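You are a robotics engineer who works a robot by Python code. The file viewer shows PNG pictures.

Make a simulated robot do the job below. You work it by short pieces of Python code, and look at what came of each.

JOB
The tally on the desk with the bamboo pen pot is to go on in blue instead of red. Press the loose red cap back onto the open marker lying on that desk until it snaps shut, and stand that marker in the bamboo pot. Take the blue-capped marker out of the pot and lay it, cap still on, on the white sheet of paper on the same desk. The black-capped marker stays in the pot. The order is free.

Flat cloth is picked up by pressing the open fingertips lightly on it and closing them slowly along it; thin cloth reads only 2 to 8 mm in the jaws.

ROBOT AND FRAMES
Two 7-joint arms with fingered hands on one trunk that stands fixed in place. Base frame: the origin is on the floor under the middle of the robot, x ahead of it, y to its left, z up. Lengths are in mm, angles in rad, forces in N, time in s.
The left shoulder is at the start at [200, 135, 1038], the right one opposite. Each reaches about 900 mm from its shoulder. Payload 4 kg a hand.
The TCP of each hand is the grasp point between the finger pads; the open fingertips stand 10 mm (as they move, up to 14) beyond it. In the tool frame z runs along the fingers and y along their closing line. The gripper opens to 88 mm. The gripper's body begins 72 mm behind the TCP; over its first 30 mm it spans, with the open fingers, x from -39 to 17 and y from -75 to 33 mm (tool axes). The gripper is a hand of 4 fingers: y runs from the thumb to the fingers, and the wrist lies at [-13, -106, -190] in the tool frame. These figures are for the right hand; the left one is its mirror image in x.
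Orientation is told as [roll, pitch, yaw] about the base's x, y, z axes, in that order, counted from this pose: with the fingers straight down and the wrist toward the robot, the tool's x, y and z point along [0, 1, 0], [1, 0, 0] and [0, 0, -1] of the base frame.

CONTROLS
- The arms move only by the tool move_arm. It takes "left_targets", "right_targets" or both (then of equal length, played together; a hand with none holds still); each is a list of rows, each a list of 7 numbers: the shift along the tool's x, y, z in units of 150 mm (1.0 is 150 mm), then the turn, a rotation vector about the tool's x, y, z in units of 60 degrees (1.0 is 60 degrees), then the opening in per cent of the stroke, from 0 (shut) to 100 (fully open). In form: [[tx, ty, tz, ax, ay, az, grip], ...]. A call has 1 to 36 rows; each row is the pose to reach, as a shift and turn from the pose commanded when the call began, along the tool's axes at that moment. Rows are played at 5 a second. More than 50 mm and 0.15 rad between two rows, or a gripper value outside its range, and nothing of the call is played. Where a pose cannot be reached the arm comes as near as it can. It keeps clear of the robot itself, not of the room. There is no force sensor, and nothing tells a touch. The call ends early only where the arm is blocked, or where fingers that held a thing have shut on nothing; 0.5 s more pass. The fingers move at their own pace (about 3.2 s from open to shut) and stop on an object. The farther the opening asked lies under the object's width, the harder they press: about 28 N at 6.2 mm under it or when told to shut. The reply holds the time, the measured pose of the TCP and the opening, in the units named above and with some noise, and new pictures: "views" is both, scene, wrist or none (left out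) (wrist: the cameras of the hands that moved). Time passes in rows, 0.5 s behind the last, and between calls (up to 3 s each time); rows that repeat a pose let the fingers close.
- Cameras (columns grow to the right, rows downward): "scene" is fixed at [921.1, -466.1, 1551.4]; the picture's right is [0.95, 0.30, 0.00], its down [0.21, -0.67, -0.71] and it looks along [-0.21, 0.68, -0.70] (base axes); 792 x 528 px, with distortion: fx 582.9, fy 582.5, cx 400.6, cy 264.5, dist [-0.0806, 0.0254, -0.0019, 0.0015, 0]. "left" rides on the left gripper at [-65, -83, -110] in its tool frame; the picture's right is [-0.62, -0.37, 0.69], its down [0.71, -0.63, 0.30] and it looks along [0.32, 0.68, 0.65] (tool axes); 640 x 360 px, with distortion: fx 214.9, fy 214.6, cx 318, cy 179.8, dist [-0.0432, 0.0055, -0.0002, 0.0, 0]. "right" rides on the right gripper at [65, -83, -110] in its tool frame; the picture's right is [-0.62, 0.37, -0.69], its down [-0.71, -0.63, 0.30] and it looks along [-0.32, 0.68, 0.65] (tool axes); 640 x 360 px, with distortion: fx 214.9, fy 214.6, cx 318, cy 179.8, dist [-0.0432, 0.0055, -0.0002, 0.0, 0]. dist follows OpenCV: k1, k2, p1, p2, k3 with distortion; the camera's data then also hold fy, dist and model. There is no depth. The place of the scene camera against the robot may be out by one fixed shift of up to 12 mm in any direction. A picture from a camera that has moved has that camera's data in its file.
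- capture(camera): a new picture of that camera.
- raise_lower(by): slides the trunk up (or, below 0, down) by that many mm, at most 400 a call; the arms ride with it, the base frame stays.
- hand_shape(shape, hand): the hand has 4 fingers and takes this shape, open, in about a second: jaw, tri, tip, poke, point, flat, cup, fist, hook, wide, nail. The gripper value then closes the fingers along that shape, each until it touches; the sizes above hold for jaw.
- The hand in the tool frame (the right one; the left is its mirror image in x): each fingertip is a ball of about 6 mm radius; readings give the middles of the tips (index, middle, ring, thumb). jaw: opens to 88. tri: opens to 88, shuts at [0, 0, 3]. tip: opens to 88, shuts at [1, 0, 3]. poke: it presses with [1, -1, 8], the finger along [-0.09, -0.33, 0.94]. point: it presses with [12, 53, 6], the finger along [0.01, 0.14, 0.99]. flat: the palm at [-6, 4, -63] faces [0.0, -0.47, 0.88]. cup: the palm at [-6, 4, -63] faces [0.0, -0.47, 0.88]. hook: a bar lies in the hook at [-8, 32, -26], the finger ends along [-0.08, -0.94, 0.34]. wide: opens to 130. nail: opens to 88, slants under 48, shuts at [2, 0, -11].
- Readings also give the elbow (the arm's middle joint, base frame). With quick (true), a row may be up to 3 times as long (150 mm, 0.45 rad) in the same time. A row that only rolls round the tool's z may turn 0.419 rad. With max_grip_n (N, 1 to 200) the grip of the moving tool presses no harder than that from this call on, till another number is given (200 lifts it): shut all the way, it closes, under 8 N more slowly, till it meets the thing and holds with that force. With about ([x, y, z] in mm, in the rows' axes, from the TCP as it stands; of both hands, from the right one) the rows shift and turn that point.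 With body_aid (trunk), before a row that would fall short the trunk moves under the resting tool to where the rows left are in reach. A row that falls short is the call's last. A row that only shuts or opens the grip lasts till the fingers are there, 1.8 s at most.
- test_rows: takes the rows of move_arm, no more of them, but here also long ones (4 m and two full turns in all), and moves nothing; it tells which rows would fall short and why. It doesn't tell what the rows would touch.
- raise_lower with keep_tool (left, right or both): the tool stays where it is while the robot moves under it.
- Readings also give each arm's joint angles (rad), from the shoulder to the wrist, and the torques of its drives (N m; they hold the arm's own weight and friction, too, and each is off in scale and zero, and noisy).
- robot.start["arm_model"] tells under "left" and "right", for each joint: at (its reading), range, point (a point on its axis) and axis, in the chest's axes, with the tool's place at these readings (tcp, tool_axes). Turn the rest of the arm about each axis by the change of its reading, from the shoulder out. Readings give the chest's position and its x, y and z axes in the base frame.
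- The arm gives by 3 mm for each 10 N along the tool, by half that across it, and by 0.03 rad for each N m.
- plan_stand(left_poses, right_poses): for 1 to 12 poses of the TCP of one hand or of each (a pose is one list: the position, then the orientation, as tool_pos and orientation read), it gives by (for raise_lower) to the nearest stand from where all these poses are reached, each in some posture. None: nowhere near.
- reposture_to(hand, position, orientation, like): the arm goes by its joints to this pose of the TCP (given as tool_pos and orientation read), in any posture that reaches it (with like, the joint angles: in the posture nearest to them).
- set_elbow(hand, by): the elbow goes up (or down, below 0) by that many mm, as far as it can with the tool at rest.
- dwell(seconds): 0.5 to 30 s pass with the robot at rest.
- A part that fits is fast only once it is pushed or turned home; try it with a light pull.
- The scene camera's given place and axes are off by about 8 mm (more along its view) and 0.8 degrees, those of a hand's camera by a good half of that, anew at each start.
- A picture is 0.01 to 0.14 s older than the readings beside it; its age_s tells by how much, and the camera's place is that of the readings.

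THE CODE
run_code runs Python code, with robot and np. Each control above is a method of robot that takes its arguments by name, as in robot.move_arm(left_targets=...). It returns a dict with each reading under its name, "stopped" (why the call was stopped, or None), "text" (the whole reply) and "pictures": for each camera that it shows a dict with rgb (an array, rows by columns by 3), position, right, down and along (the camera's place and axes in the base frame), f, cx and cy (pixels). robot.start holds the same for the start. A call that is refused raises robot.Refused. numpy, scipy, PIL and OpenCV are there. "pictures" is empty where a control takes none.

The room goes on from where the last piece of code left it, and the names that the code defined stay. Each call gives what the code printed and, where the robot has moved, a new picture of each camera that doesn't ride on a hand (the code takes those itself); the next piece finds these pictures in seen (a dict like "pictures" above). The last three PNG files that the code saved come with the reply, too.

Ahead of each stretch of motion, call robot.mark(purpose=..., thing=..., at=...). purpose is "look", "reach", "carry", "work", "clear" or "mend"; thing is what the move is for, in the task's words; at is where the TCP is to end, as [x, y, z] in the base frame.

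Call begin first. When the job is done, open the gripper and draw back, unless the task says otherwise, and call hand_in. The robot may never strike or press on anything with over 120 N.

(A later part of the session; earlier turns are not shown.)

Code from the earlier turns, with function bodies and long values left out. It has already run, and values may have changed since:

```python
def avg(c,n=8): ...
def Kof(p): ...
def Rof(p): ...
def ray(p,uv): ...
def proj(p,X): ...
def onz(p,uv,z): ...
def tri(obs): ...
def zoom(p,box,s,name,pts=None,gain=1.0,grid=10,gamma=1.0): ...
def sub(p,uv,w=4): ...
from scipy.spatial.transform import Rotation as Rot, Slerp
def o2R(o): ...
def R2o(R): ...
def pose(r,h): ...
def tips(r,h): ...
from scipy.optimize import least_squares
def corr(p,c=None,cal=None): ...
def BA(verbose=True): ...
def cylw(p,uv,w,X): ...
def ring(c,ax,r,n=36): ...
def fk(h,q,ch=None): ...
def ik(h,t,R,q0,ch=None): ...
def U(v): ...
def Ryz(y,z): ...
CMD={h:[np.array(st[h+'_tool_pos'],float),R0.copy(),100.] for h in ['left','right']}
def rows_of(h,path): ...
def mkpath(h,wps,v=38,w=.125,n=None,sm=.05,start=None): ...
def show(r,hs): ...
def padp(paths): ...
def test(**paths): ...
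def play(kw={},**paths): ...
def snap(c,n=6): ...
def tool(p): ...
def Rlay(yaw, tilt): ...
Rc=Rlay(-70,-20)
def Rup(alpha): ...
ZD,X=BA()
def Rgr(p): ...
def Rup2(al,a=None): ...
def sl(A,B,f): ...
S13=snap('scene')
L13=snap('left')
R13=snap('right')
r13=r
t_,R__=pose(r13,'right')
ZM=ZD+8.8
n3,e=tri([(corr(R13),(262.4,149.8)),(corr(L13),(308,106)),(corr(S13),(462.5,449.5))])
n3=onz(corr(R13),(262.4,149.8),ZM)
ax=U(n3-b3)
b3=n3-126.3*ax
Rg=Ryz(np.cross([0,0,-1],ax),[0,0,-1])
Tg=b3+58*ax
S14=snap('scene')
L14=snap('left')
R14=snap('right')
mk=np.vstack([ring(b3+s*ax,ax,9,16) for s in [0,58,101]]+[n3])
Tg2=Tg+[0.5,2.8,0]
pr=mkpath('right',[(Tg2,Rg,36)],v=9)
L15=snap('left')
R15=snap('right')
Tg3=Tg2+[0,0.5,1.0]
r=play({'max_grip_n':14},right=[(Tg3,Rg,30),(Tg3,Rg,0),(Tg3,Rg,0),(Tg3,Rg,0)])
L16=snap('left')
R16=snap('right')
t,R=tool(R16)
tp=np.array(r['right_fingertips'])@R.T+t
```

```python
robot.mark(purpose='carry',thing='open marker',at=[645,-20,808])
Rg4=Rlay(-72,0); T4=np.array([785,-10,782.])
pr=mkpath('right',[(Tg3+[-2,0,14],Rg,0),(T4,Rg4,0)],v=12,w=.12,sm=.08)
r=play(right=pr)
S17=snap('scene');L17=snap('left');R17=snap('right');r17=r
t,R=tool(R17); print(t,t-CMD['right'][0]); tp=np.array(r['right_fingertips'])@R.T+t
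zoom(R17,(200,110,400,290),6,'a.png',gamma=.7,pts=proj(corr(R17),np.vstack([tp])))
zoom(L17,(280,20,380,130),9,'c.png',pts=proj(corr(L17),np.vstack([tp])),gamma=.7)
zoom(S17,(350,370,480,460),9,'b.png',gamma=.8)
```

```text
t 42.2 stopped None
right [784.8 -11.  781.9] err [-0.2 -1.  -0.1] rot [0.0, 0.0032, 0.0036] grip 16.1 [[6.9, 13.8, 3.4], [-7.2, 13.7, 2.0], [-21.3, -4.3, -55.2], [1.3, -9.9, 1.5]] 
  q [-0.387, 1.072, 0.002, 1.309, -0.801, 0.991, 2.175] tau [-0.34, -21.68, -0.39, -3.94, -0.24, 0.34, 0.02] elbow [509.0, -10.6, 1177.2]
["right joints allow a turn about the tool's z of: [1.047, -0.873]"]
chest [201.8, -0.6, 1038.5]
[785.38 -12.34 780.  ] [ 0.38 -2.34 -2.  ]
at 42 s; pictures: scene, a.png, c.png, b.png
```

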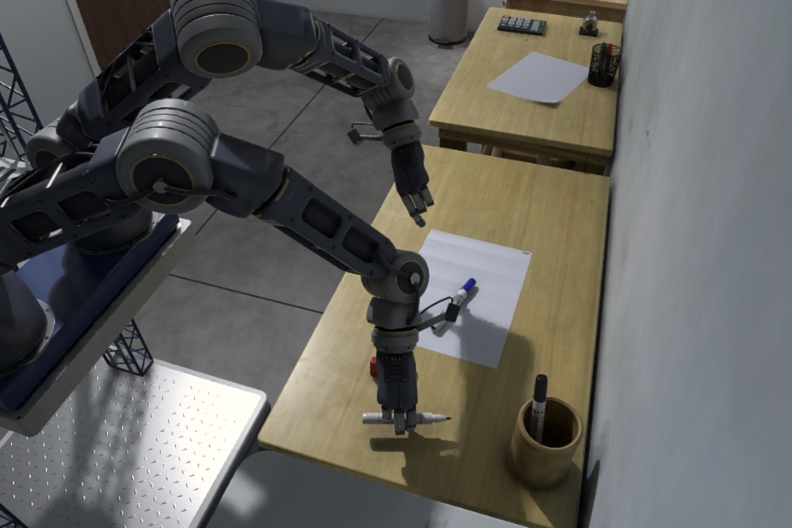

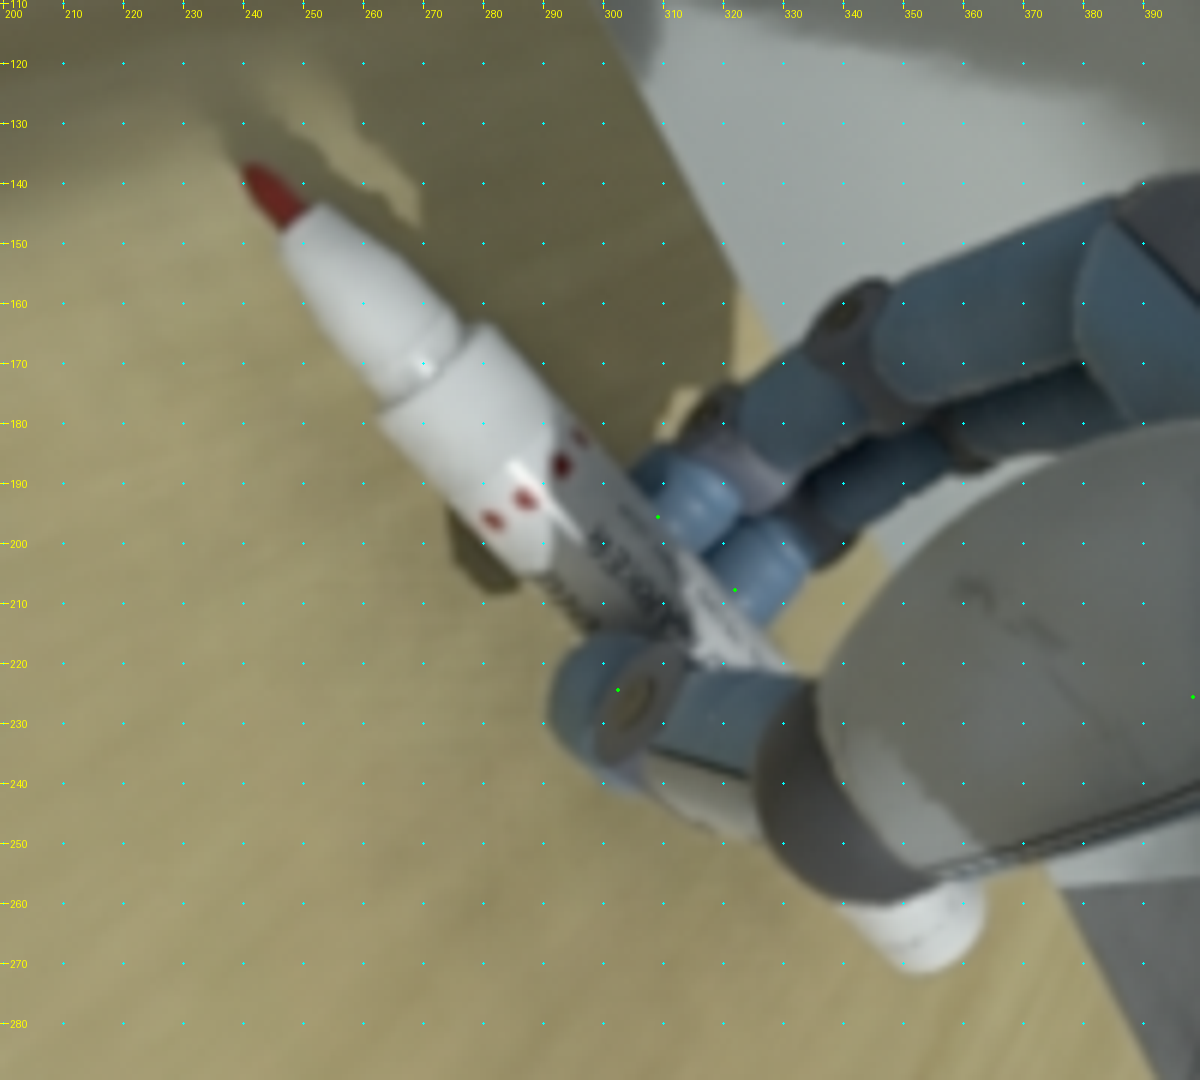

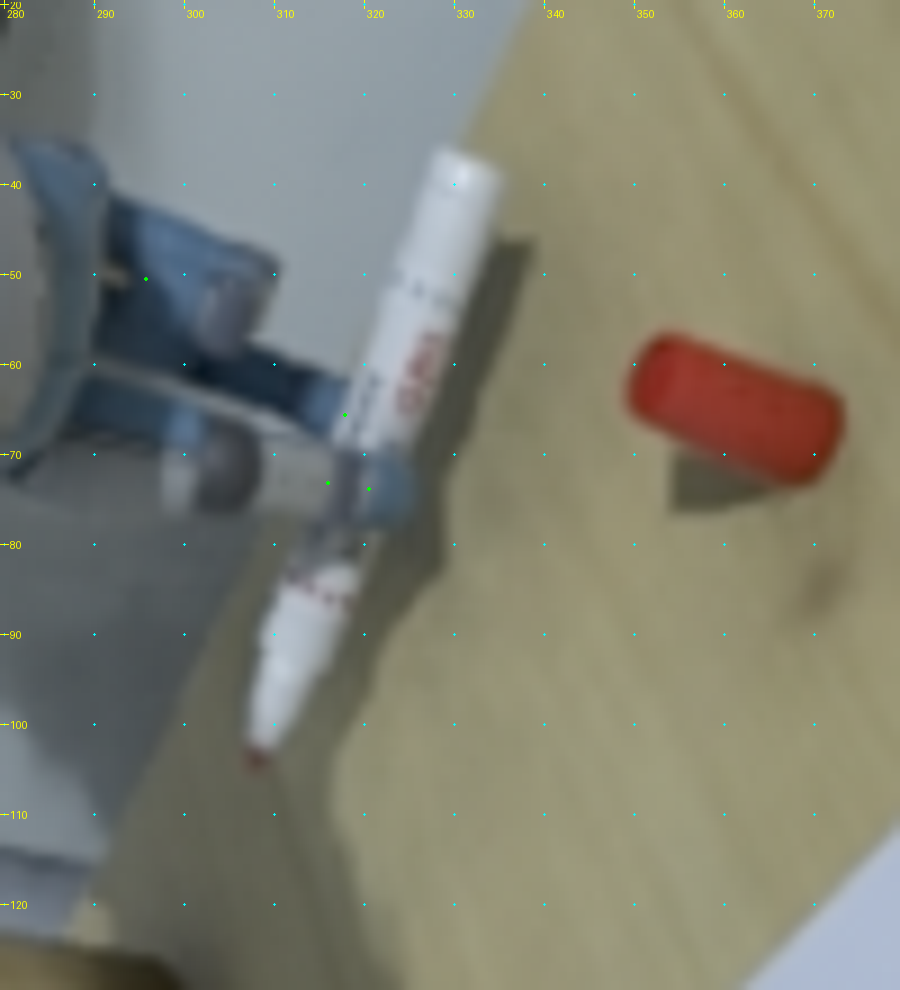

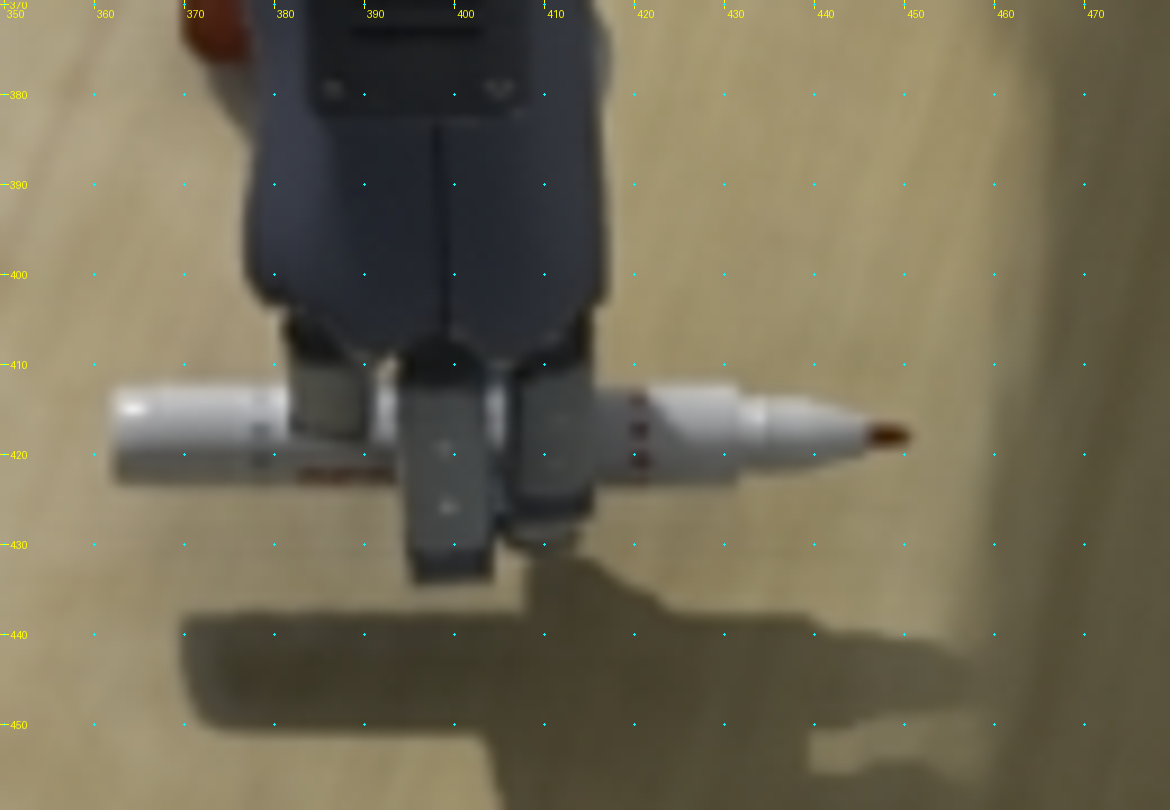

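```python
n_,e=tri([(corr(S17),(448,418)),(corr(R17),(244.8,142)),(corr(L17),(308,103.8))]); print(n_,e,R.T@(n_-t))
s_,e=tri([(corr(S17),(431.5,418)),(corr(R17),(271.5,171.3))]); print(s_,e,R.T@(s_-t))
b_,e=tri([(corr(S17),(362,418)),(corr(L17),(331.5,37.2)),(corr(R17),(354.3,262))]); print(b_,e,R.T@(b_-t))
AXT=R.T@U(n_-b_); RB=R.T@(b_-t); RN=R.T@(n_-t); print(np.linalg.norm(n_-b_),AXT)
print('cab',[onz(corr(S17),u,866) for u in [(245,457),(265,450),(208,525),(530,524)]])
W=np.array([645,-15,ZD-RB@AXT]); Ru=Rup2(82)
pr=mkpath('right',[(np.array([740,-15,825.]),sl(Rg4,Ru,.3),0),(np.array([670,-15,845.]),sl(Rg4,Ru,.7),0),(W+[0,0,18],Ru,0)],sm=.08)
print(len(pr),W)
for a,b,_ in pr: print(a.round(),'butt',(a+b@RB).round(),'wrist',(a+b@[-13,-106,-190]).round(),'back',(a+b@[-39,33,-70]).round(),'palm',(a+b@[-39,-75,-72]).round())
test(right=pr+[(W,Ru,0)])
```

```text
[848.22   6.35 777.78] [0.5, 1.0, 1.1] [65.54  1.9   2.01]
[824.7   -1.32 778.86] [0.1, 0.1] [40.8   1.82  1.01]
[728.06 -31.62 777.18] [1.3, 0.1, 1.4] [-60.47   0.4    3.02]
126.02319316441479 [ 1.    0.01 -0.01]
cab [array([ 628.64, -176.43,  866.  ]), array([ 648.09, -160.01,  866.  ]), array([ 627.4 , -266.28,  866.  ]), array([ 978.07, -154.27,  866.  ])]
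17 [645.   -15.   809.68]
[782. -10. 784.] butt [725. -30. 780.] wrist [733.  82. 976.] back [755. -56. 853.] palm [720.  47. 857.]
[775. -11. 792.] butt [719. -33. 783.] wrist [711.  67. 985.] back [746. -62. 856.] palm [706.  38. 864.]
[765. -12. 801.] butt [711. -36. 787.] wrist [684.  45. 995.] back [735. -70. 859.] palm [689.  27. 872.]
[755. -13. 810.] butt [704. -39. 790.] wrist [ 657.   23. 1002.] back [725. -77. 861.] palm [672.  16. 878.]
[745. -14. 819.] butt [697. -41. 793.] wrist [ 632.    0. 1005.] back [715. -83. 861.] palm [655.   4. 882.]
[734. -15. 825.] butt [690. -42. 794.] wrist [ 608.  -23. 1003.] back [706. -89. 860.] palm [640.  -7. 883.]
[722. -15. 830.] butt [682. -42. 793.] wrist [586. -45. 997.] back [697. -93. 856.] palm [624. -17. 881.]
[711. -15. 833.] butt [675. -41. 792.] wrist [565. -67. 987.] back [688. -97. 851.] palm [610. -27. 877.]
[699. -15. 837.] butt [668. -39. 791.] wrist [547. -87. 975.] back [680. -99. 846.] palm [596. -36. 872.]
[688. -15. 840.] butt [661. -37. 790.] wrist [ 531. -107.  960.] back [ 674. -100.  841.] palm [584. -45. 866.]
[677. -15. 841.] butt [656. -34. 788.] wrist [ 519. -126.  942.] back [ 668. -101.  835.] palm [574. -53. 857.]
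[669. -15. 841.] butt [652. -31. 785.] wrist [ 511. -143.  921.] back [ 666. -100.  827.] palm [567. -60. 846.]
[662. -15. 839.] butt [650. -27. 781.] wrist [ 507. -157.  896.] back [665. -99. 818.] palm [563. -66. 833.]
[656. -15. 835.] butt [649. -22. 776.] wrist [ 507. -170.  870.] back [666. -97. 808.] palm [561. -70. 818.]
[651. -15. 832.] butt [648. -18. 771.] wrist [ 509. -181.  842.] back [667. -93. 798.] palm [561. -74. 803.]
[646. -15. 829.] butt [647. -14. 768.] wrist [ 512. -187.  822.] back [668. -90. 792.] palm [561. -76. 792.]
[645. -15. 828.] butt [646. -13. 767.] wrist [ 514. -189.  815.] back [668. -89. 790.] palm [561. -76. 788.]
right hand would fall short: row 14, 15, 16, 17, 18 (row 14: joint 2, 5 at its end (1 is at the shoulder); short by 5.0 mm and 0.07 rad; another posture of the arm reaches the last pose; with body_aid the robot looks for a place from which the rows are in reach)
right fingertips at the last pose, as now bent (base frame): [[659.0, -15.0, 816.0], [659.0, -16.0, 802.0], [633.0, -70.0, 788.0], [635.0, -14.0, 810.0]]
at 42 s; pictures: scene
```

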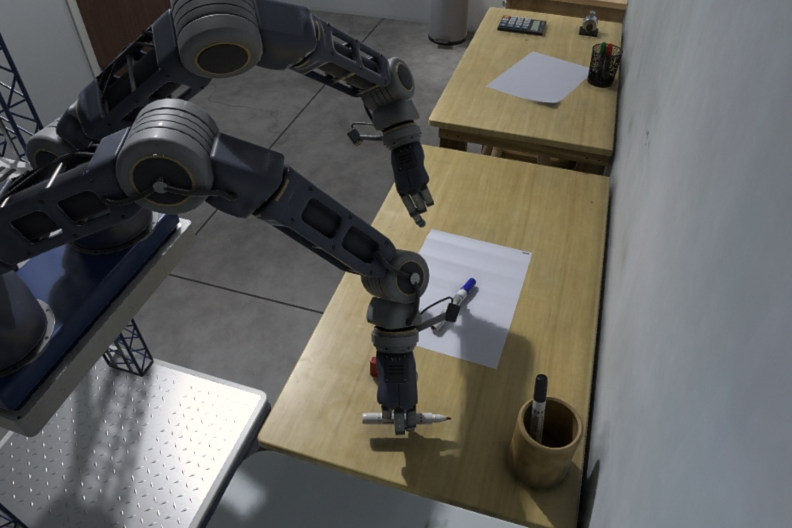

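```python
def Ryp(yaw,p): return Rlay(yaw,0)@Rot.from_euler('y',p,degrees=True).as_matrix()
def cand(al,W,k):
    Ru=Rup2(al); y=al-90
    return mkpath('right',[(np.array([725,-15,805.]),Ryp(y-k,12),0),(np.array([665,-12,832.]),Ryp(y,45),0),(W+[0,0,18],Ru,0)],sm=.08),Ru
for al,k in [(82,20),(82,8),(90,20),(90,8)]:
    pr,Ru=cand(al,W,k); print(al,k,len(pr)); test(right=pr+[(W,Ru,0)])
pr,Ru=cand(85,W,15); q=np.array(r17['right_joint angles'])
for a,b,_ in pr:
    q,e=ik('right',a,b,q); print(a.round(),'butt',(a+b@RB).round(),'nib',(a+b@RN).round(),'wrist',(a+b@[-13,-106,-190]).round(),q,fk('right',q)[2][3].round())
```

```text
82 20 20
right hand would fall short: row 18, 19, 20, 21 (row 18: joint 2, 5 at its end (1 is at the shoulder); short by 2.0 mm and 0.052 rad; another posture of the arm reaches the last pose; with body_aid the robot looks for a place from which the rows are in reach)
right fingertips at the last pose, as now bent (base frame): [[659.0, -15.0, 816.0], [659.0, -16.0, 802.0], [633.0, -70.0, 788.0], [635.0, -14.0, 810.0]]
82 8 21
right hand would fall short: row 19, 20, 21, 22 (row 19: joint 2, 5 at its end (1 is at the shoulder); short by 2.0 mm and 0.052 rad; another posture of the arm reaches the last pose; with body_aid the robot looks for a place from which the rows are in reach)
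right fingertips at the last pose, as now bent (base frame): [[659.0, -15.0, 816.0], [659.0, -16.0, 802.0], [633.0, -70.0, 788.0], [635.0, -14.0, 810.0]]
90 20 22
every row is in reach
right fingertips at the last pose, as now bent (base frame): [[659.0, -13.0, 816.0], [659.0, -14.0, 802.0], [641.0, -72.0, 788.0], [635.0, -15.0, 810.0]]
90 8 23
every row is in reach
right fingertips at the last pose, as now bent (base frame): [[659.0, -13.0, 816.0], [659.0, -14.0, 802.0], [641.0, -72.0, 788.0], [635.0, -15.0, 810.0]]
[783. -10. 783.] butt [726. -31. 779.] nib [845.  10. 781.] wrist [734.  84. 973.] [-0.39  1.06 -0.    1.33 -0.82  0.96  2.18] [ 508.   -8. 1182.]
[777. -11. 785.] butt [722. -36. 780.] nib [837.  15. 785.] wrist [717.  76. 976.] [-0.4   1.01 -0.01  1.43 -0.88  0.86  2.19] [ 501.  -10. 1198.]
[769. -11. 788.] butt [718. -43. 782.] nib [826.  22. 790.] wrist [695.  64. 979.] [-0.41  0.96 -0.04  1.56 -0.97  0.72  2.21] [ 491.  -11. 1216.]
[761. -12. 791.] butt [714. -50. 783.] nib [814.  27. 794.] wrist [675.  50. 982.] [-0.43  0.91 -0.08  1.67 -1.09  0.58  2.25] [ 481.  -10. 1231.]
[753. -13. 794.] butt [711. -55. 784.] nib [800.  33. 799.] wrist [657.  34. 984.] [-0.46  0.87 -0.14  1.77 -1.24  0.44  2.33] [ 471.   -6. 1243.]
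[745. -13. 797.] butt [709. -60. 786.] nib [787.  37. 805.] wrist [640.  17. 986.] [-0.49  0.84 -0.21  1.85 -1.51  0.31  2.53] [ 462.   -3. 1252.]
[737. -14. 801.] butt [706. -64. 787.] nib [772.  41. 810.] wrist [625.  -1. 987.] [-0.35  0.8  -0.06  1.93 -1.94  0.35  2.8 ] [ 467.  -39. 1265.]
[728. -14. 804.] butt [703. -67. 788.] nib [757.  43. 817.] wrist [612. -20. 988.] [-0.18  0.77  0.11  2.   -2.25  0.4   2.95] [ 473.  -81. 1272.]
[718. -14. 808.] butt [698. -68. 788.] nib [742.  44. 825.] wrist [598. -42. 988.] [ 0.05  0.78  0.34  2.07 -2.46  0.48  2.98] [ 478. -135. 1271.]
[708. -14. 813.] butt [692. -67. 787.] nib [727.  44. 836.] wrist [586. -65. 986.] [ 0.27  0.82  0.55  2.13 -2.63  0.54  2.98] [ 480. -193. 1262.]
[696. -14. 818.] butt [684. -64. 787.] nib [712.  43. 847.] wrist [574. -88. 982.] [ 0.47  0.89  0.72  2.18 -2.78  0.56  2.98] [ 477. -248. 1243.]
[686. -13. 823.] butt [677. -61. 786.] nib [698.  41. 858.] wrist [ 563. -111.  974.] [ 0.68  1.04  0.91  2.22 -2.84  0.59  2.85] [ 468. -315. 1203.]
[676. -13. 826.] butt [670. -56. 785.] nib [685.  37. 868.] wrist [ 554. -131.  963.] [ 0.87  1.23  1.07  2.25 -2.84  0.59  2.65] [ 449. -377. 1142.]
[668. -13. 829.] butt [664. -51. 782.] nib [675.  33. 876.] wrist [ 547. -149.  948.] [ 0.99  1.42  1.17  2.26 -2.84  0.55  2.5 ] [ 425. -416. 1080.]
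[662. -13. 830.] butt [660. -45. 779.] nib [668.  27. 882.] wrist [ 541. -164.  930.] [ 1.09  1.58  1.22  2.26 -2.84  0.49  2.38] [ 399. -437. 1023.]
[658. -13. 830.] butt [656. -39. 776.] nib [663.  20. 887.] wrist [ 537. -176.  909.] [ 1.16  1.72  1.24  2.25 -2.84  0.42  2.29] [ 373. -446.  972.]
[655. -14. 830.] butt [654. -33. 772.] nib [658.  12. 890.] wrist [ 533. -185.  887.] [ 1.23  1.85  1.24  2.23 -2.84  0.33  2.23] [ 349. -446.  927.]
[651. -14. 829.] butt [651. -26. 770.] nib [654.   4. 892.] wrist [ 529. -191.  863.] [ 1.28  1.96  1.23  2.2  -2.84  0.24  2.19] [ 327. -440.  890.]
[648. -15. 828.] butt [649. -19. 768.] nib [650.  -4. 893.] wrist [ 526. -195.  839.] [ 1.33  2.04  1.21  2.16 -2.84  0.13  2.18] [ 311. -433.  864.]
[646. -15. 828.] butt [647. -14. 767.] nib [647. -10. 893.] wrist [ 524. -195.  821.] [ 1.33  2.04  1.2   2.13 -2.84  0.03  2.22] [ 309. -433.  864.]
[645. -15. 828.] butt [646. -13. 767.] nib [646. -13. 893.] wrist [ 523. -195.  815.] [ 1.23  1.87  1.04  2.13 -1.42 -0.33  0.88] [ 345. -443.  916.]
at 42 s; pictures: scene
```

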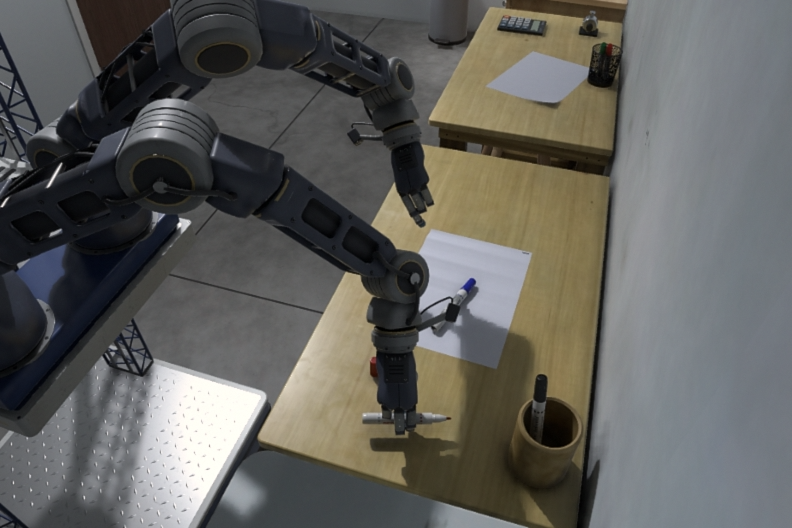

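```python
q0=np.array(r17['right_joint angles']); q0,_=ik('right',T4,Rg4,q0)
Ru=Rup2(80); Wh=W+[0,0,18]
def jpath(q1,n=18):
    k=np.arange(n)+.5; vel=np.minimum(1,np.minimum(k,n-k)/2.); f=np.cumsum(vel)/vel.sum()
    return [(*fk('right',q0+(q1-q0)*x)[:2],0.) for x in f[:-1]]+[(Wh,Ru,0.)]
for seed in [[0.17,1.26,0.03,2.09,-0.92,-1.67,1.39],[0.5,1.3,0.35,2.09,-1.05,-1.35,1.2],[0.79,1.47,0.64,2.09,-1.19,-1.04,1.03]]:
    q1,e=ik('right',Wh,Ru,np.array(seed)); pr=jpath(q1); print(q1)
    for a,b,_ in pr[::2]: print(a.round(),'butt',(a+b@RB).round(),'nib',(a+b@RN).round(),'wrist',(a+b@[-13,-106,-190]).round(),'back',(a+b@[-39,33,-70]).round())
    test(right=pr+[(W,Ru,0),(W,Rup2(70),0),(W,Rup2(60),0)])
```

```text
[ 0.18  1.2   0.02  2.18 -0.93 -1.7   1.36]
[786. -11. 775.] butt [729. -31. 772.] nib [848.   9. 774.] wrist [739.  81. 968.] back [760. -56. 844.]
[787. -11. 734.] butt [734. -39. 727.] nib [846.  19. 736.] wrist [730.  41. 937.] back [771. -70. 795.]
[778.  -5. 699.] butt [731. -40. 685.] nib [831.  33. 708.] wrist [713.  -4. 907.] back [772. -77. 747.]
[761.   5. 680.] butt [720. -34. 657.] nib [807.  47. 700.] wrist [689. -45. 880.] back [764. -76. 713.]
[739.  15. 679.] butt [705. -21. 645.] nib [777.  58. 711.] wrist [660. -83. 857.] back [750. -69. 695.]
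[715.  22. 696.] butt [688.  -8. 651.] nib [745.  59. 741.] wrist [ 626. -116.  839.] back [731. -63. 696.]
[691.  22. 729.] butt [672.   1. 675.] nib [713.  49. 784.] wrist [ 589. -144.  826.] back [711. -61. 714.]
[668.  11. 774.] butt [659.   1. 715.] nib [681.  25. 837.] wrist [ 549. -167.  818.] back [689. -69. 747.]
[648. -11. 821.] butt [648. -10. 760.] nib [651.  -7. 886.] wrist [ 513. -182.  815.] back [669. -87. 784.]
every row is in reach
right fingertips at the last pose, as now bent (base frame): [[658.0, -21.0, 816.0], [658.0, -22.0, 802.0], [614.0, -62.0, 788.0], [636.0, -10.0, 810.0]]
[ 0.52  1.26  0.35  2.18 -1.08 -1.39  1.16]
[785. -12. 775.] butt [728. -32. 772.] nib [848.   8. 773.] wrist [739.  80. 967.] back [760. -58. 844.]
[781. -23. 728.] butt [727. -51. 724.] nib [839.   7. 727.] wrist [732.  31. 934.] back [766. -82. 791.]
[765. -26. 688.] butt [717. -61. 678.] nib [818.  13. 693.] wrist [715. -19. 900.] back [763. -96. 738.]
[743. -19. 665.] butt [701. -59. 646.] nib [790.  25. 680.] wrist [689. -64. 871.] back [750. -98. 699.]
[719.  -7. 662.] butt [683. -46. 631.] nib [758.  37. 689.] wrist [ 658. -102.  848.] back [733. -91. 679.]
[695.   5. 679.] butt [667. -28. 637.] nib [728.  44. 720.] wrist [ 623. -133.  831.] back [715. -80. 679.]
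[676.  11. 715.] butt [655. -11. 663.] nib [700.  40. 769.] wrist [ 585. -157.  820.] back [698. -71. 701.]
[660.   6. 767.] butt [649.  -4. 708.] nib [673.  22. 829.] wrist [ 546. -173.  814.] back [682. -73. 739.]
[647. -11. 820.] butt [647. -10. 759.] nib [650.  -7. 885.] wrist [ 512. -183.  815.] back [668. -87. 783.]
every row is in reach
right fingertips at the last pose, as now bent (base frame): [[658.0, -21.0, 816.0], [658.0, -22.0, 802.0], [614.0, -62.0, 788.0], [636.0, -10.0, 810.0]]
[ 0.82  1.42  0.64  2.18 -1.17 -1.05  0.99]
[784. -14. 773.] butt [727. -34. 771.] nib [846.   6. 771.] wrist [740.  78. 966.] back [759. -59. 843.]
[769. -36. 716.] butt [716. -63. 716.] nib [828.  -7. 712.] wrist [733.  23. 923.] back [758. -93. 780.]
[742. -46. 666.] butt [693. -81. 662.] nib [796.  -8. 665.] wrist [713. -34. 882.] back [ 744. -115.  718.]
[711. -41. 636.] butt [667. -81. 624.] nib [759.   3. 644.] wrist [683. -81. 849.] back [ 723. -119.  672.]
[682. -26. 630.] butt [643. -65. 605.] nib [724.  20. 651.] wrist [ 648. -118.  825.] back [ 700. -109.  647.]
[661.  -7. 649.] butt [629. -41. 610.] nib [697.  34. 686.] wrist [ 611. -145.  809.] back [683. -91. 648.]
[650.   7. 691.] butt [626. -16. 641.] nib [678.  37. 743.] wrist [ 574. -164.  803.] back [674. -75. 674.]
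[647.   6. 753.] butt [634.  -4. 695.] nib [663.  22. 814.] wrist [ 539. -176.  805.] back [670. -72. 724.]
[645. -11. 818.] butt [645. -10. 757.] nib [649.  -7. 883.] wrist [ 512. -183.  813.] back [667. -87. 781.]
every row is in reach
right fingertips at the last pose, as now bent (base frame): [[658.0, -21.0, 816.0], [658.0, -22.0, 802.0], [614.0, -62.0, 788.0], [636.0, -10.0, 810.0]]
at 42 s; pictures: scene
```

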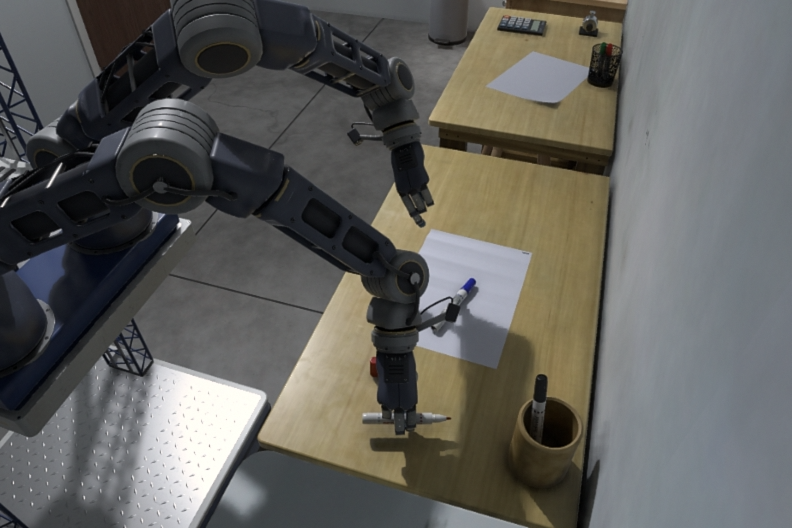

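```python
q1,e=ik('right',Wh,Ru,np.array([0.4,1.25,0.25,2.18,-1.0,-1.5,1.25]))
n=18;k=np.arange(n)+.5; vel=np.minimum(1,np.minimum(k,n-k)/2.); f=np.cumsum(vel)/vel.sum(); pr=[]
for x in f:
    tgt=T4+(Wh-T4)*x+np.array([0,0,38*np.sin(np.pi*x)]); q=q0+(q1-q0)*x
    def g(v):
        qq=q.copy(); qq[[0,1,3]]=v; return fk('right',qq)[0]-tgt
    q[[0,1,3]]=least_squares(g,q[[0,1,3]]).x; a,b,pts=fk('right',q); pr.append((a,b,0.))
    print(a.round(),'butt',(a+b@RB).round(),'nib',(a+b@RN).round(),'wrist',(a+b@[-13,-106,-190]).round(),'back',(a+b@[-39,33,-70]).round(),'el',pts[3].round(),q[4:])
pr[-1]=(Wh,Ru,0.)
print(np.array([Rot.from_matrix(b[1]@a[1].T).magnitude() for a,b in zip([CMD['right']]+pr,pr)]).round(3).tolist())
test(right=pr+[(W,Ru,0),(W,Rup2(70),0),(W,Rup2(60),0)])
```

```text
[783. -10. 785.] butt [726. -31. 781.] nib [845.  10. 783.] wrist [736.  81. 977.] back [757. -56. 854.] el [ 509.  -11. 1184.] [-0.8   0.96  2.16]
[776. -10. 792.] butt [721. -35. 788.] nib [837.  15. 792.] wrist [723.  64. 990.] back [755. -62. 858.] el [ 502.  -23. 1206.] [-0.81  0.84  2.11]
[767. -11. 802.] butt [715. -40. 795.] nib [825.  21. 805.] wrist [ 707.   40. 1005.] back [751. -70. 863.] el [ 492.  -40. 1232.] [-0.83  0.68  2.06]
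[759. -11. 812.] butt [710. -45. 800.] nib [813.  25. 818.] wrist [ 690.   14. 1017.] back [748. -77. 866.] el [ 483.  -57. 1252.] [-0.84  0.53  2.  ]
[750. -11. 820.] butt [705. -48. 805.] nib [801.  29. 832.] wrist [ 675.  -11. 1025.] back [744. -83. 869.] el [ 474.  -74. 1268.] [-0.86  0.37  1.94]
[741. -12. 828.] butt [700. -51. 807.] nib [788.  32. 845.] wrist [ 660.  -36. 1029.] back [740. -88. 870.] el [ 467.  -90. 1280.] [-0.87  0.21  1.88]
[732. -12. 834.] butt [695. -52. 809.] nib [775.  33. 857.] wrist [ 646.  -60. 1028.] back [736. -91. 869.] el [ 462. -106. 1288.] [-0.89  0.06  1.82]
[724. -12. 839.] butt [691. -52. 808.] nib [762.  33. 868.] wrist [ 632.  -83. 1024.] back [731. -94. 867.] el [ 459. -121. 1292.] [-0.9  -0.1   1.76]
[715. -12. 843.] butt [686. -52. 807.] nib [748.  32. 877.] wrist [ 620. -105. 1016.] back [726. -96. 864.] el [ 459. -137. 1293.] [-0.92 -0.25  1.7 ]
[706. -13. 845.] butt [681. -50. 804.] nib [735.  30. 885.] wrist [ 607. -126. 1003.] back [721. -97. 859.] el [ 462. -152. 1289.] [-0.93 -0.41  1.64]
[698. -13. 846.] butt [676. -47. 800.] nib [722.  27. 891.] wrist [ 595. -144.  986.] back [715. -98. 853.] el [ 468. -169. 1281.] [-0.94 -0.57  1.58]
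[689. -13. 845.] butt [671. -43. 795.] nib [710.  23. 896.] wrist [ 582. -161.  965.] back [708. -98. 845.] el [ 476. -186. 1268.] [-0.96 -0.72  1.52]
[680. -14. 843.] butt [666. -38. 789.] nib [697.  17. 898.] wrist [ 569. -174.  941.] back [701. -97. 835.] el [ 486. -204. 1250.] [-0.97 -0.88  1.47]
[671. -14. 840.] butt [661. -32. 783.] nib [685.  10. 900.] wrist [ 555. -184.  912.] back [693. -96. 825.] el [ 498. -222. 1227.] [-0.99 -1.04  1.41]
[662. -14. 837.] butt [656. -26. 777.] nib [672.   3. 899.] wrist [ 540. -189.  881.] back [685. -95. 813.] el [ 509. -239. 1198.] [-1.   -1.19  1.35]
[654. -15. 832.] butt [651. -19. 772.] nib [660.  -5. 897.] wrist [ 524. -189.  848.] back [675. -93. 801.] el [ 519. -253. 1164.] [-1.02 -1.35  1.29]
[647. -15. 829.] butt [648. -14. 768.] nib [650. -11. 894.] wrist [ 512. -186.  823.] back [668. -91. 793.] el [ 526. -262. 1136.] [-1.03 -1.47  1.24]
[645. -15. 828.] butt [647. -13. 767.] nib [647. -13. 893.] wrist [ 508. -184.  815.] back [666. -90. 790.] el [ 528. -264. 1126.] [-1.03 -1.51  1.23]
[0.035, 0.105, 0.137, 0.134, 0.131, 0.128, 0.125, 0.122, 0.12, 0.118, 0.118, 0.12, 0.123, 0.127, 0.132, 0.136, 0.105, 0.035]
every row is in reach
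right fingertips at the last pose, as now bent (base frame): [[658.0, -21.0, 816.0], [658.0, -22.0, 802.0], [614.0, -62.0, 788.0], [636.0, -10.0, 810.0]]
at 42 s; pictures: scene
```

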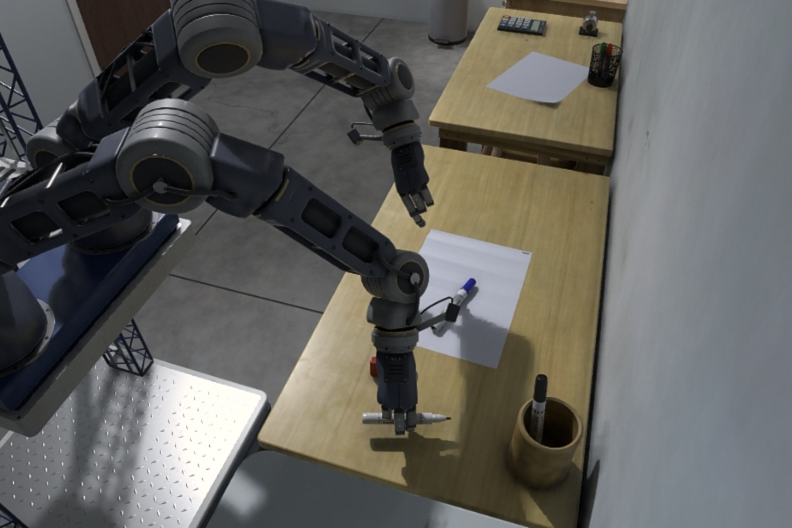

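```python
pr=[]
for x in f:
    tgt=T4+(Wh-T4)*x+np.array([-14,14,38])*np.sin(np.pi*x); q=q0+(q1-q0)*x
    def g(v):
        qq=q.copy(); qq[[0,1,3]]=v; return fk('right',qq)[0]-tgt
    q[[0,1,3]]=least_squares(g,q[[0,1,3]]).x; a,b,pts=fk('right',q); pr.append((a,b,0.))
pr[-1]=(Wh,Ru,0.)
tx=robot.test_rows(right_targets=rows_of('right',pr+[(W,Ru,0),(W,Rup2(70),0),(W,Rup2(60),0)]))['text']; print(tx)
assert tx.startswith('every')
robot.mark(purpose='carry',thing='open marker',at=W.tolist())
r=play(right=pr)
S18=snap('scene');L18=snap('left');R18=snap('right');r18=r
t,R=tool(R18); print(t,t-CMD['right'][0]); tp=np.array(r['right_fingertips'])@R.T+t
zoom(R18,(160,40,480,320),4,'a.png',gamma=.7,grid=20,pts=proj(corr(R18),np.vstack([tp,t+R@RN,t+R@RB,X['captop'],X['capbot']])))
zoom(S18,(270,320,400,440),8,'b.png',gamma=.8,pts=proj(corr(S18),np.vstack([t+R@RN,t+R@RB])))
```

```text
every row is in reach
right fingertips at the last pose, as now bent (base frame): [[658.0, -21.0, 816.0], [658.0, -22.0, 802.0], [614.0, -62.0, 788.0], [636.0, -10.0, 810.0]]
t 46.7 stopped None
right [645.9 -16.2 825.7] err [ 0.9  -1.2  -1.98] rot [-0.0003, 0.003, 0.0045] grip 16.1 [[7.8, 14.1, 2.9], [-7.3, 14.7, 3.0], [-21.3, -4.3, -55.2], [1.3, -9.9, 1.5]] 
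  q [0.271, 1.201, 0.105, 2.18, -0.981, -1.621, 1.306] tau [-0.48, -17.09, 2.22, 0.05, -0.09, -1.03, 0.01] elbow [538.0, -225.6, 1133.5]
["right joints allow a turn about the tool's z of: [1.222, -5.411]"]
chest [201.7, -0.9, 1038.6]
[645.58 -16.67 827.55] [ 0.58 -1.67 -0.13]
at 47 s; pictures: scene, a.png, b.png
```

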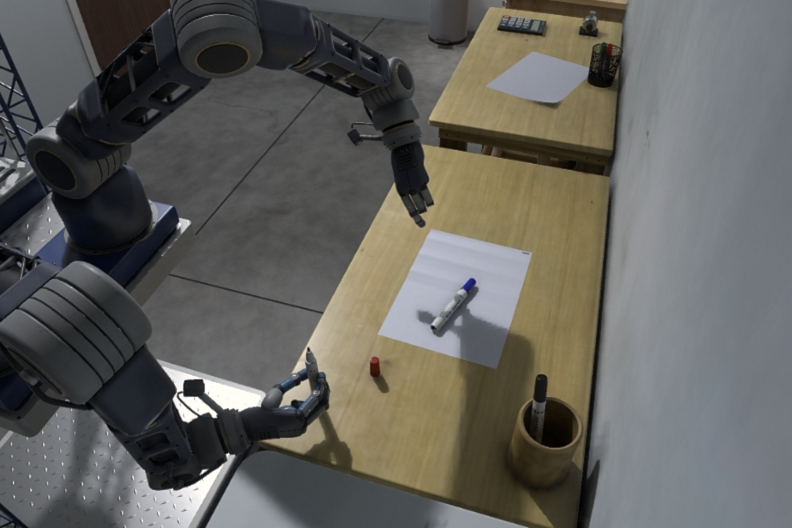

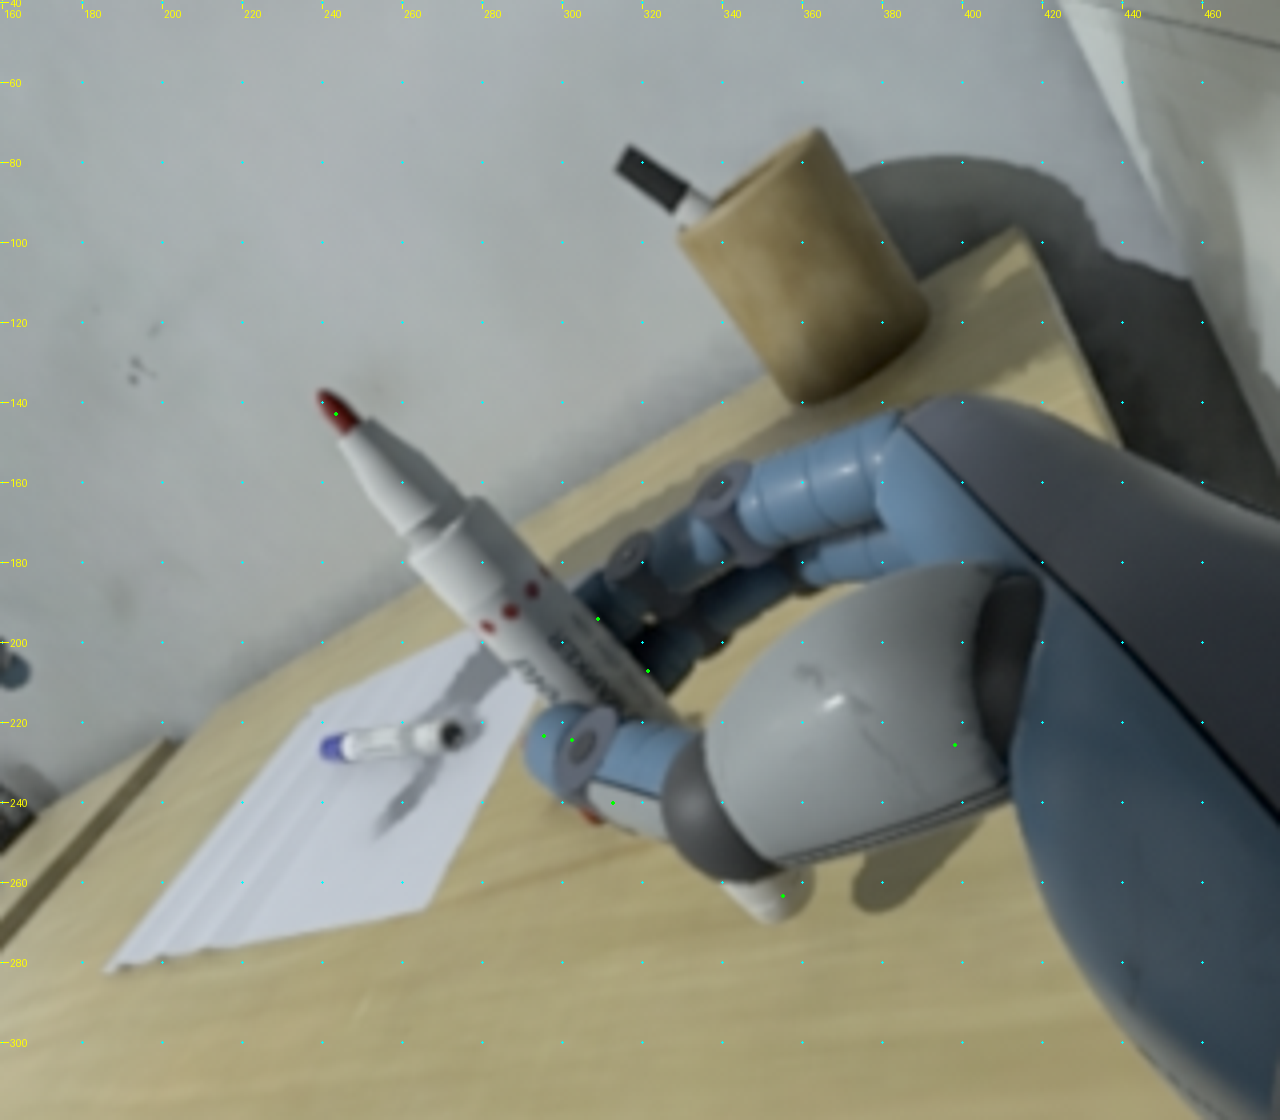

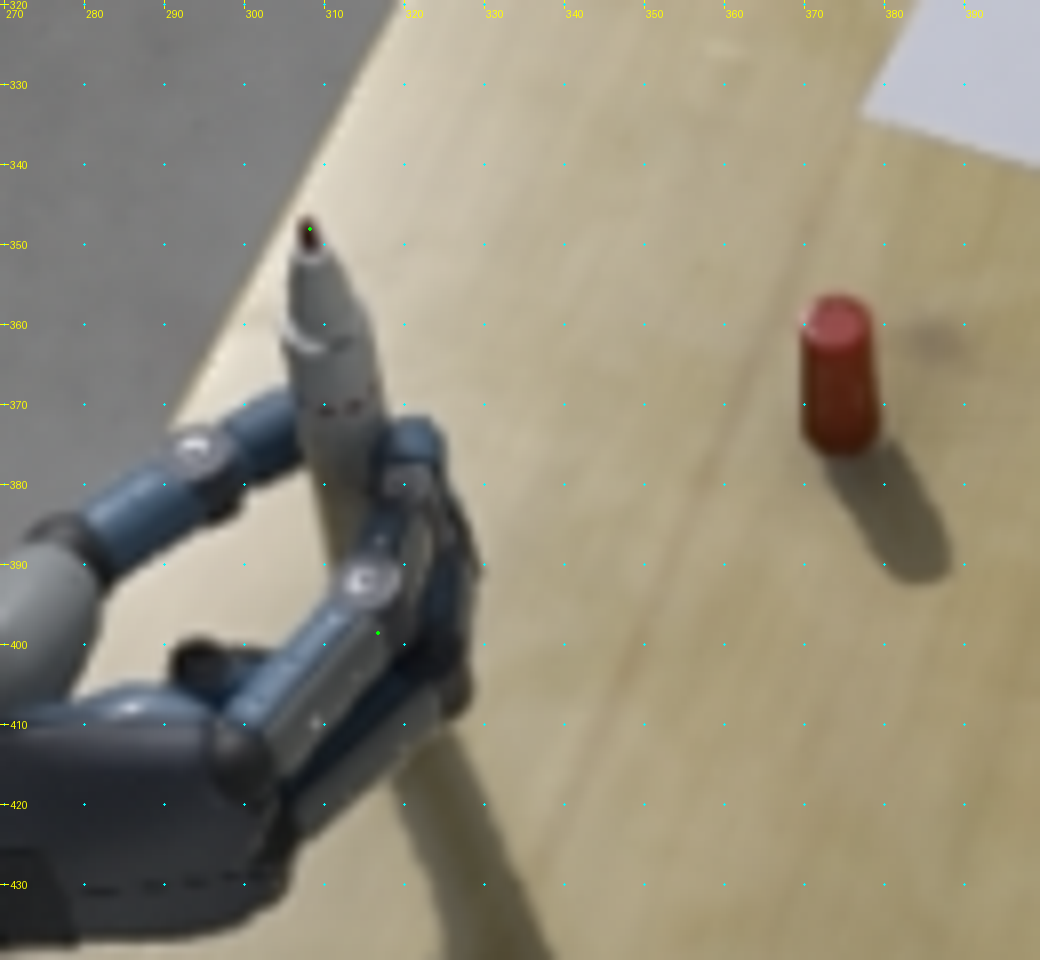

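```python
W2=Wh-[0,0,18.5]
r=play(right=mkpath('right',[(W2,Ru,0)],v=7))
PC=np.array([-.5,-.8,2.5]); capxy=(X['captop']+X['capbot'])[:2]/2
Tc=np.r_[capxy,ZD+21]-Rc@PC
robot.mark(purpose='reach',thing='red cap',at=Tc.tolist())
pl=mkpath('left',[(Tc+[0,30,75],Rc,45),(Tc+[0,0,38],Rc,42)],v=34,sm=.08)
Th=np.array([646,-14,912.])
test(left=pl+[(Tc,Rc,42),(Tc+[0,0,130],Rc,42),(Th,Rc,42),(Th-[0,0,50],Rc,42)])
r=play(left=pl)
S19=snap('scene');L19=snap('left');R19=snap('right');r19=r
t,R=tool(L19); print(t,t-CMD['left'][0],tool(R19)[0]); tp=np.array(r['left_fingertips'])@R.T+t
cp=np.vstack([ring(np.r_[capxy,ZD+34],[0,0,1],7.3,16),ring(np.r_[capxy,ZD],[0,0,1],8.7,16)])
zoom(L19,(280,150,440,290),7,'a.png',gamma=.7,pts=proj(corr(L19),np.vstack([tp,cp])))
zoom(S19,(290,300,410,420),8,'b.png',gamma=.8,pts=proj(corr(S19),np.vstack([tp,cp])))
zoom(L19,(0,0,640,360),2,'c.png',gamma=.8,grid=0)
```

```text
t 48.0 stopped None
right [645.8 -16.6 808.8] err [ 0.8  -1.6  -0.38] rot [0.0014, 0.0007, 0.0045] grip 16.2 [[7.8, 14.1, 2.9], [-7.3, 14.7, 3.0], [-21.3, -4.3, -55.2], [1.1, -9.6, 1.9]] 
  q [0.271, 1.255, 0.105, 2.138, -0.988, -1.628, 1.293] tau [0.02, -14.82, 0.81, 0.58, -0.02, 0.14, -0.15] elbow [543.6, -224.9, 1112.2]
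["right joints allow a turn about the tool's z of: [1.222, -5.411]"]
chest [201.6, -0.9, 1038.8]
every row is in reach
left fingertips at the last pose, as now bent (base frame): [[653.0, -39.0, 861.0], [636.0, -14.0, 904.0], [645.0, -8.0, 914.0], [635.0, 12.0, 862.0]]
t 50.4 stopped None
left [709.1  68.2 813.6] err [-2.31 -1.25  2.88] rot [-0.0007, 0.0019, -0.0013] grip 37.5 [[0.7, 23.7, 3.2], [7.1, -2.5, -39.8], [21.6, -6.6, -45.7], [-0.9, -26.5, 2.3]] 
  q [-0.466, 0.857, -0.637, 2.025, 1.915, 0.93, -2.925] tau [0.56, -15.17, -2.62, -3.6, 0.31, 0.45, -0.01] elbow [471.4, 23.6, 1252.3]
["left joints allow a turn about the tool's z of: [3.142, -0.873]"]
chest [202.2, -0.6, 1037.0]
[708.95  68.39 812.17] [-2.46 -1.06  1.45] [644.85 -16.57 810.85]
at 50 s; pictures: scene, a.png, b.png, c.png
```

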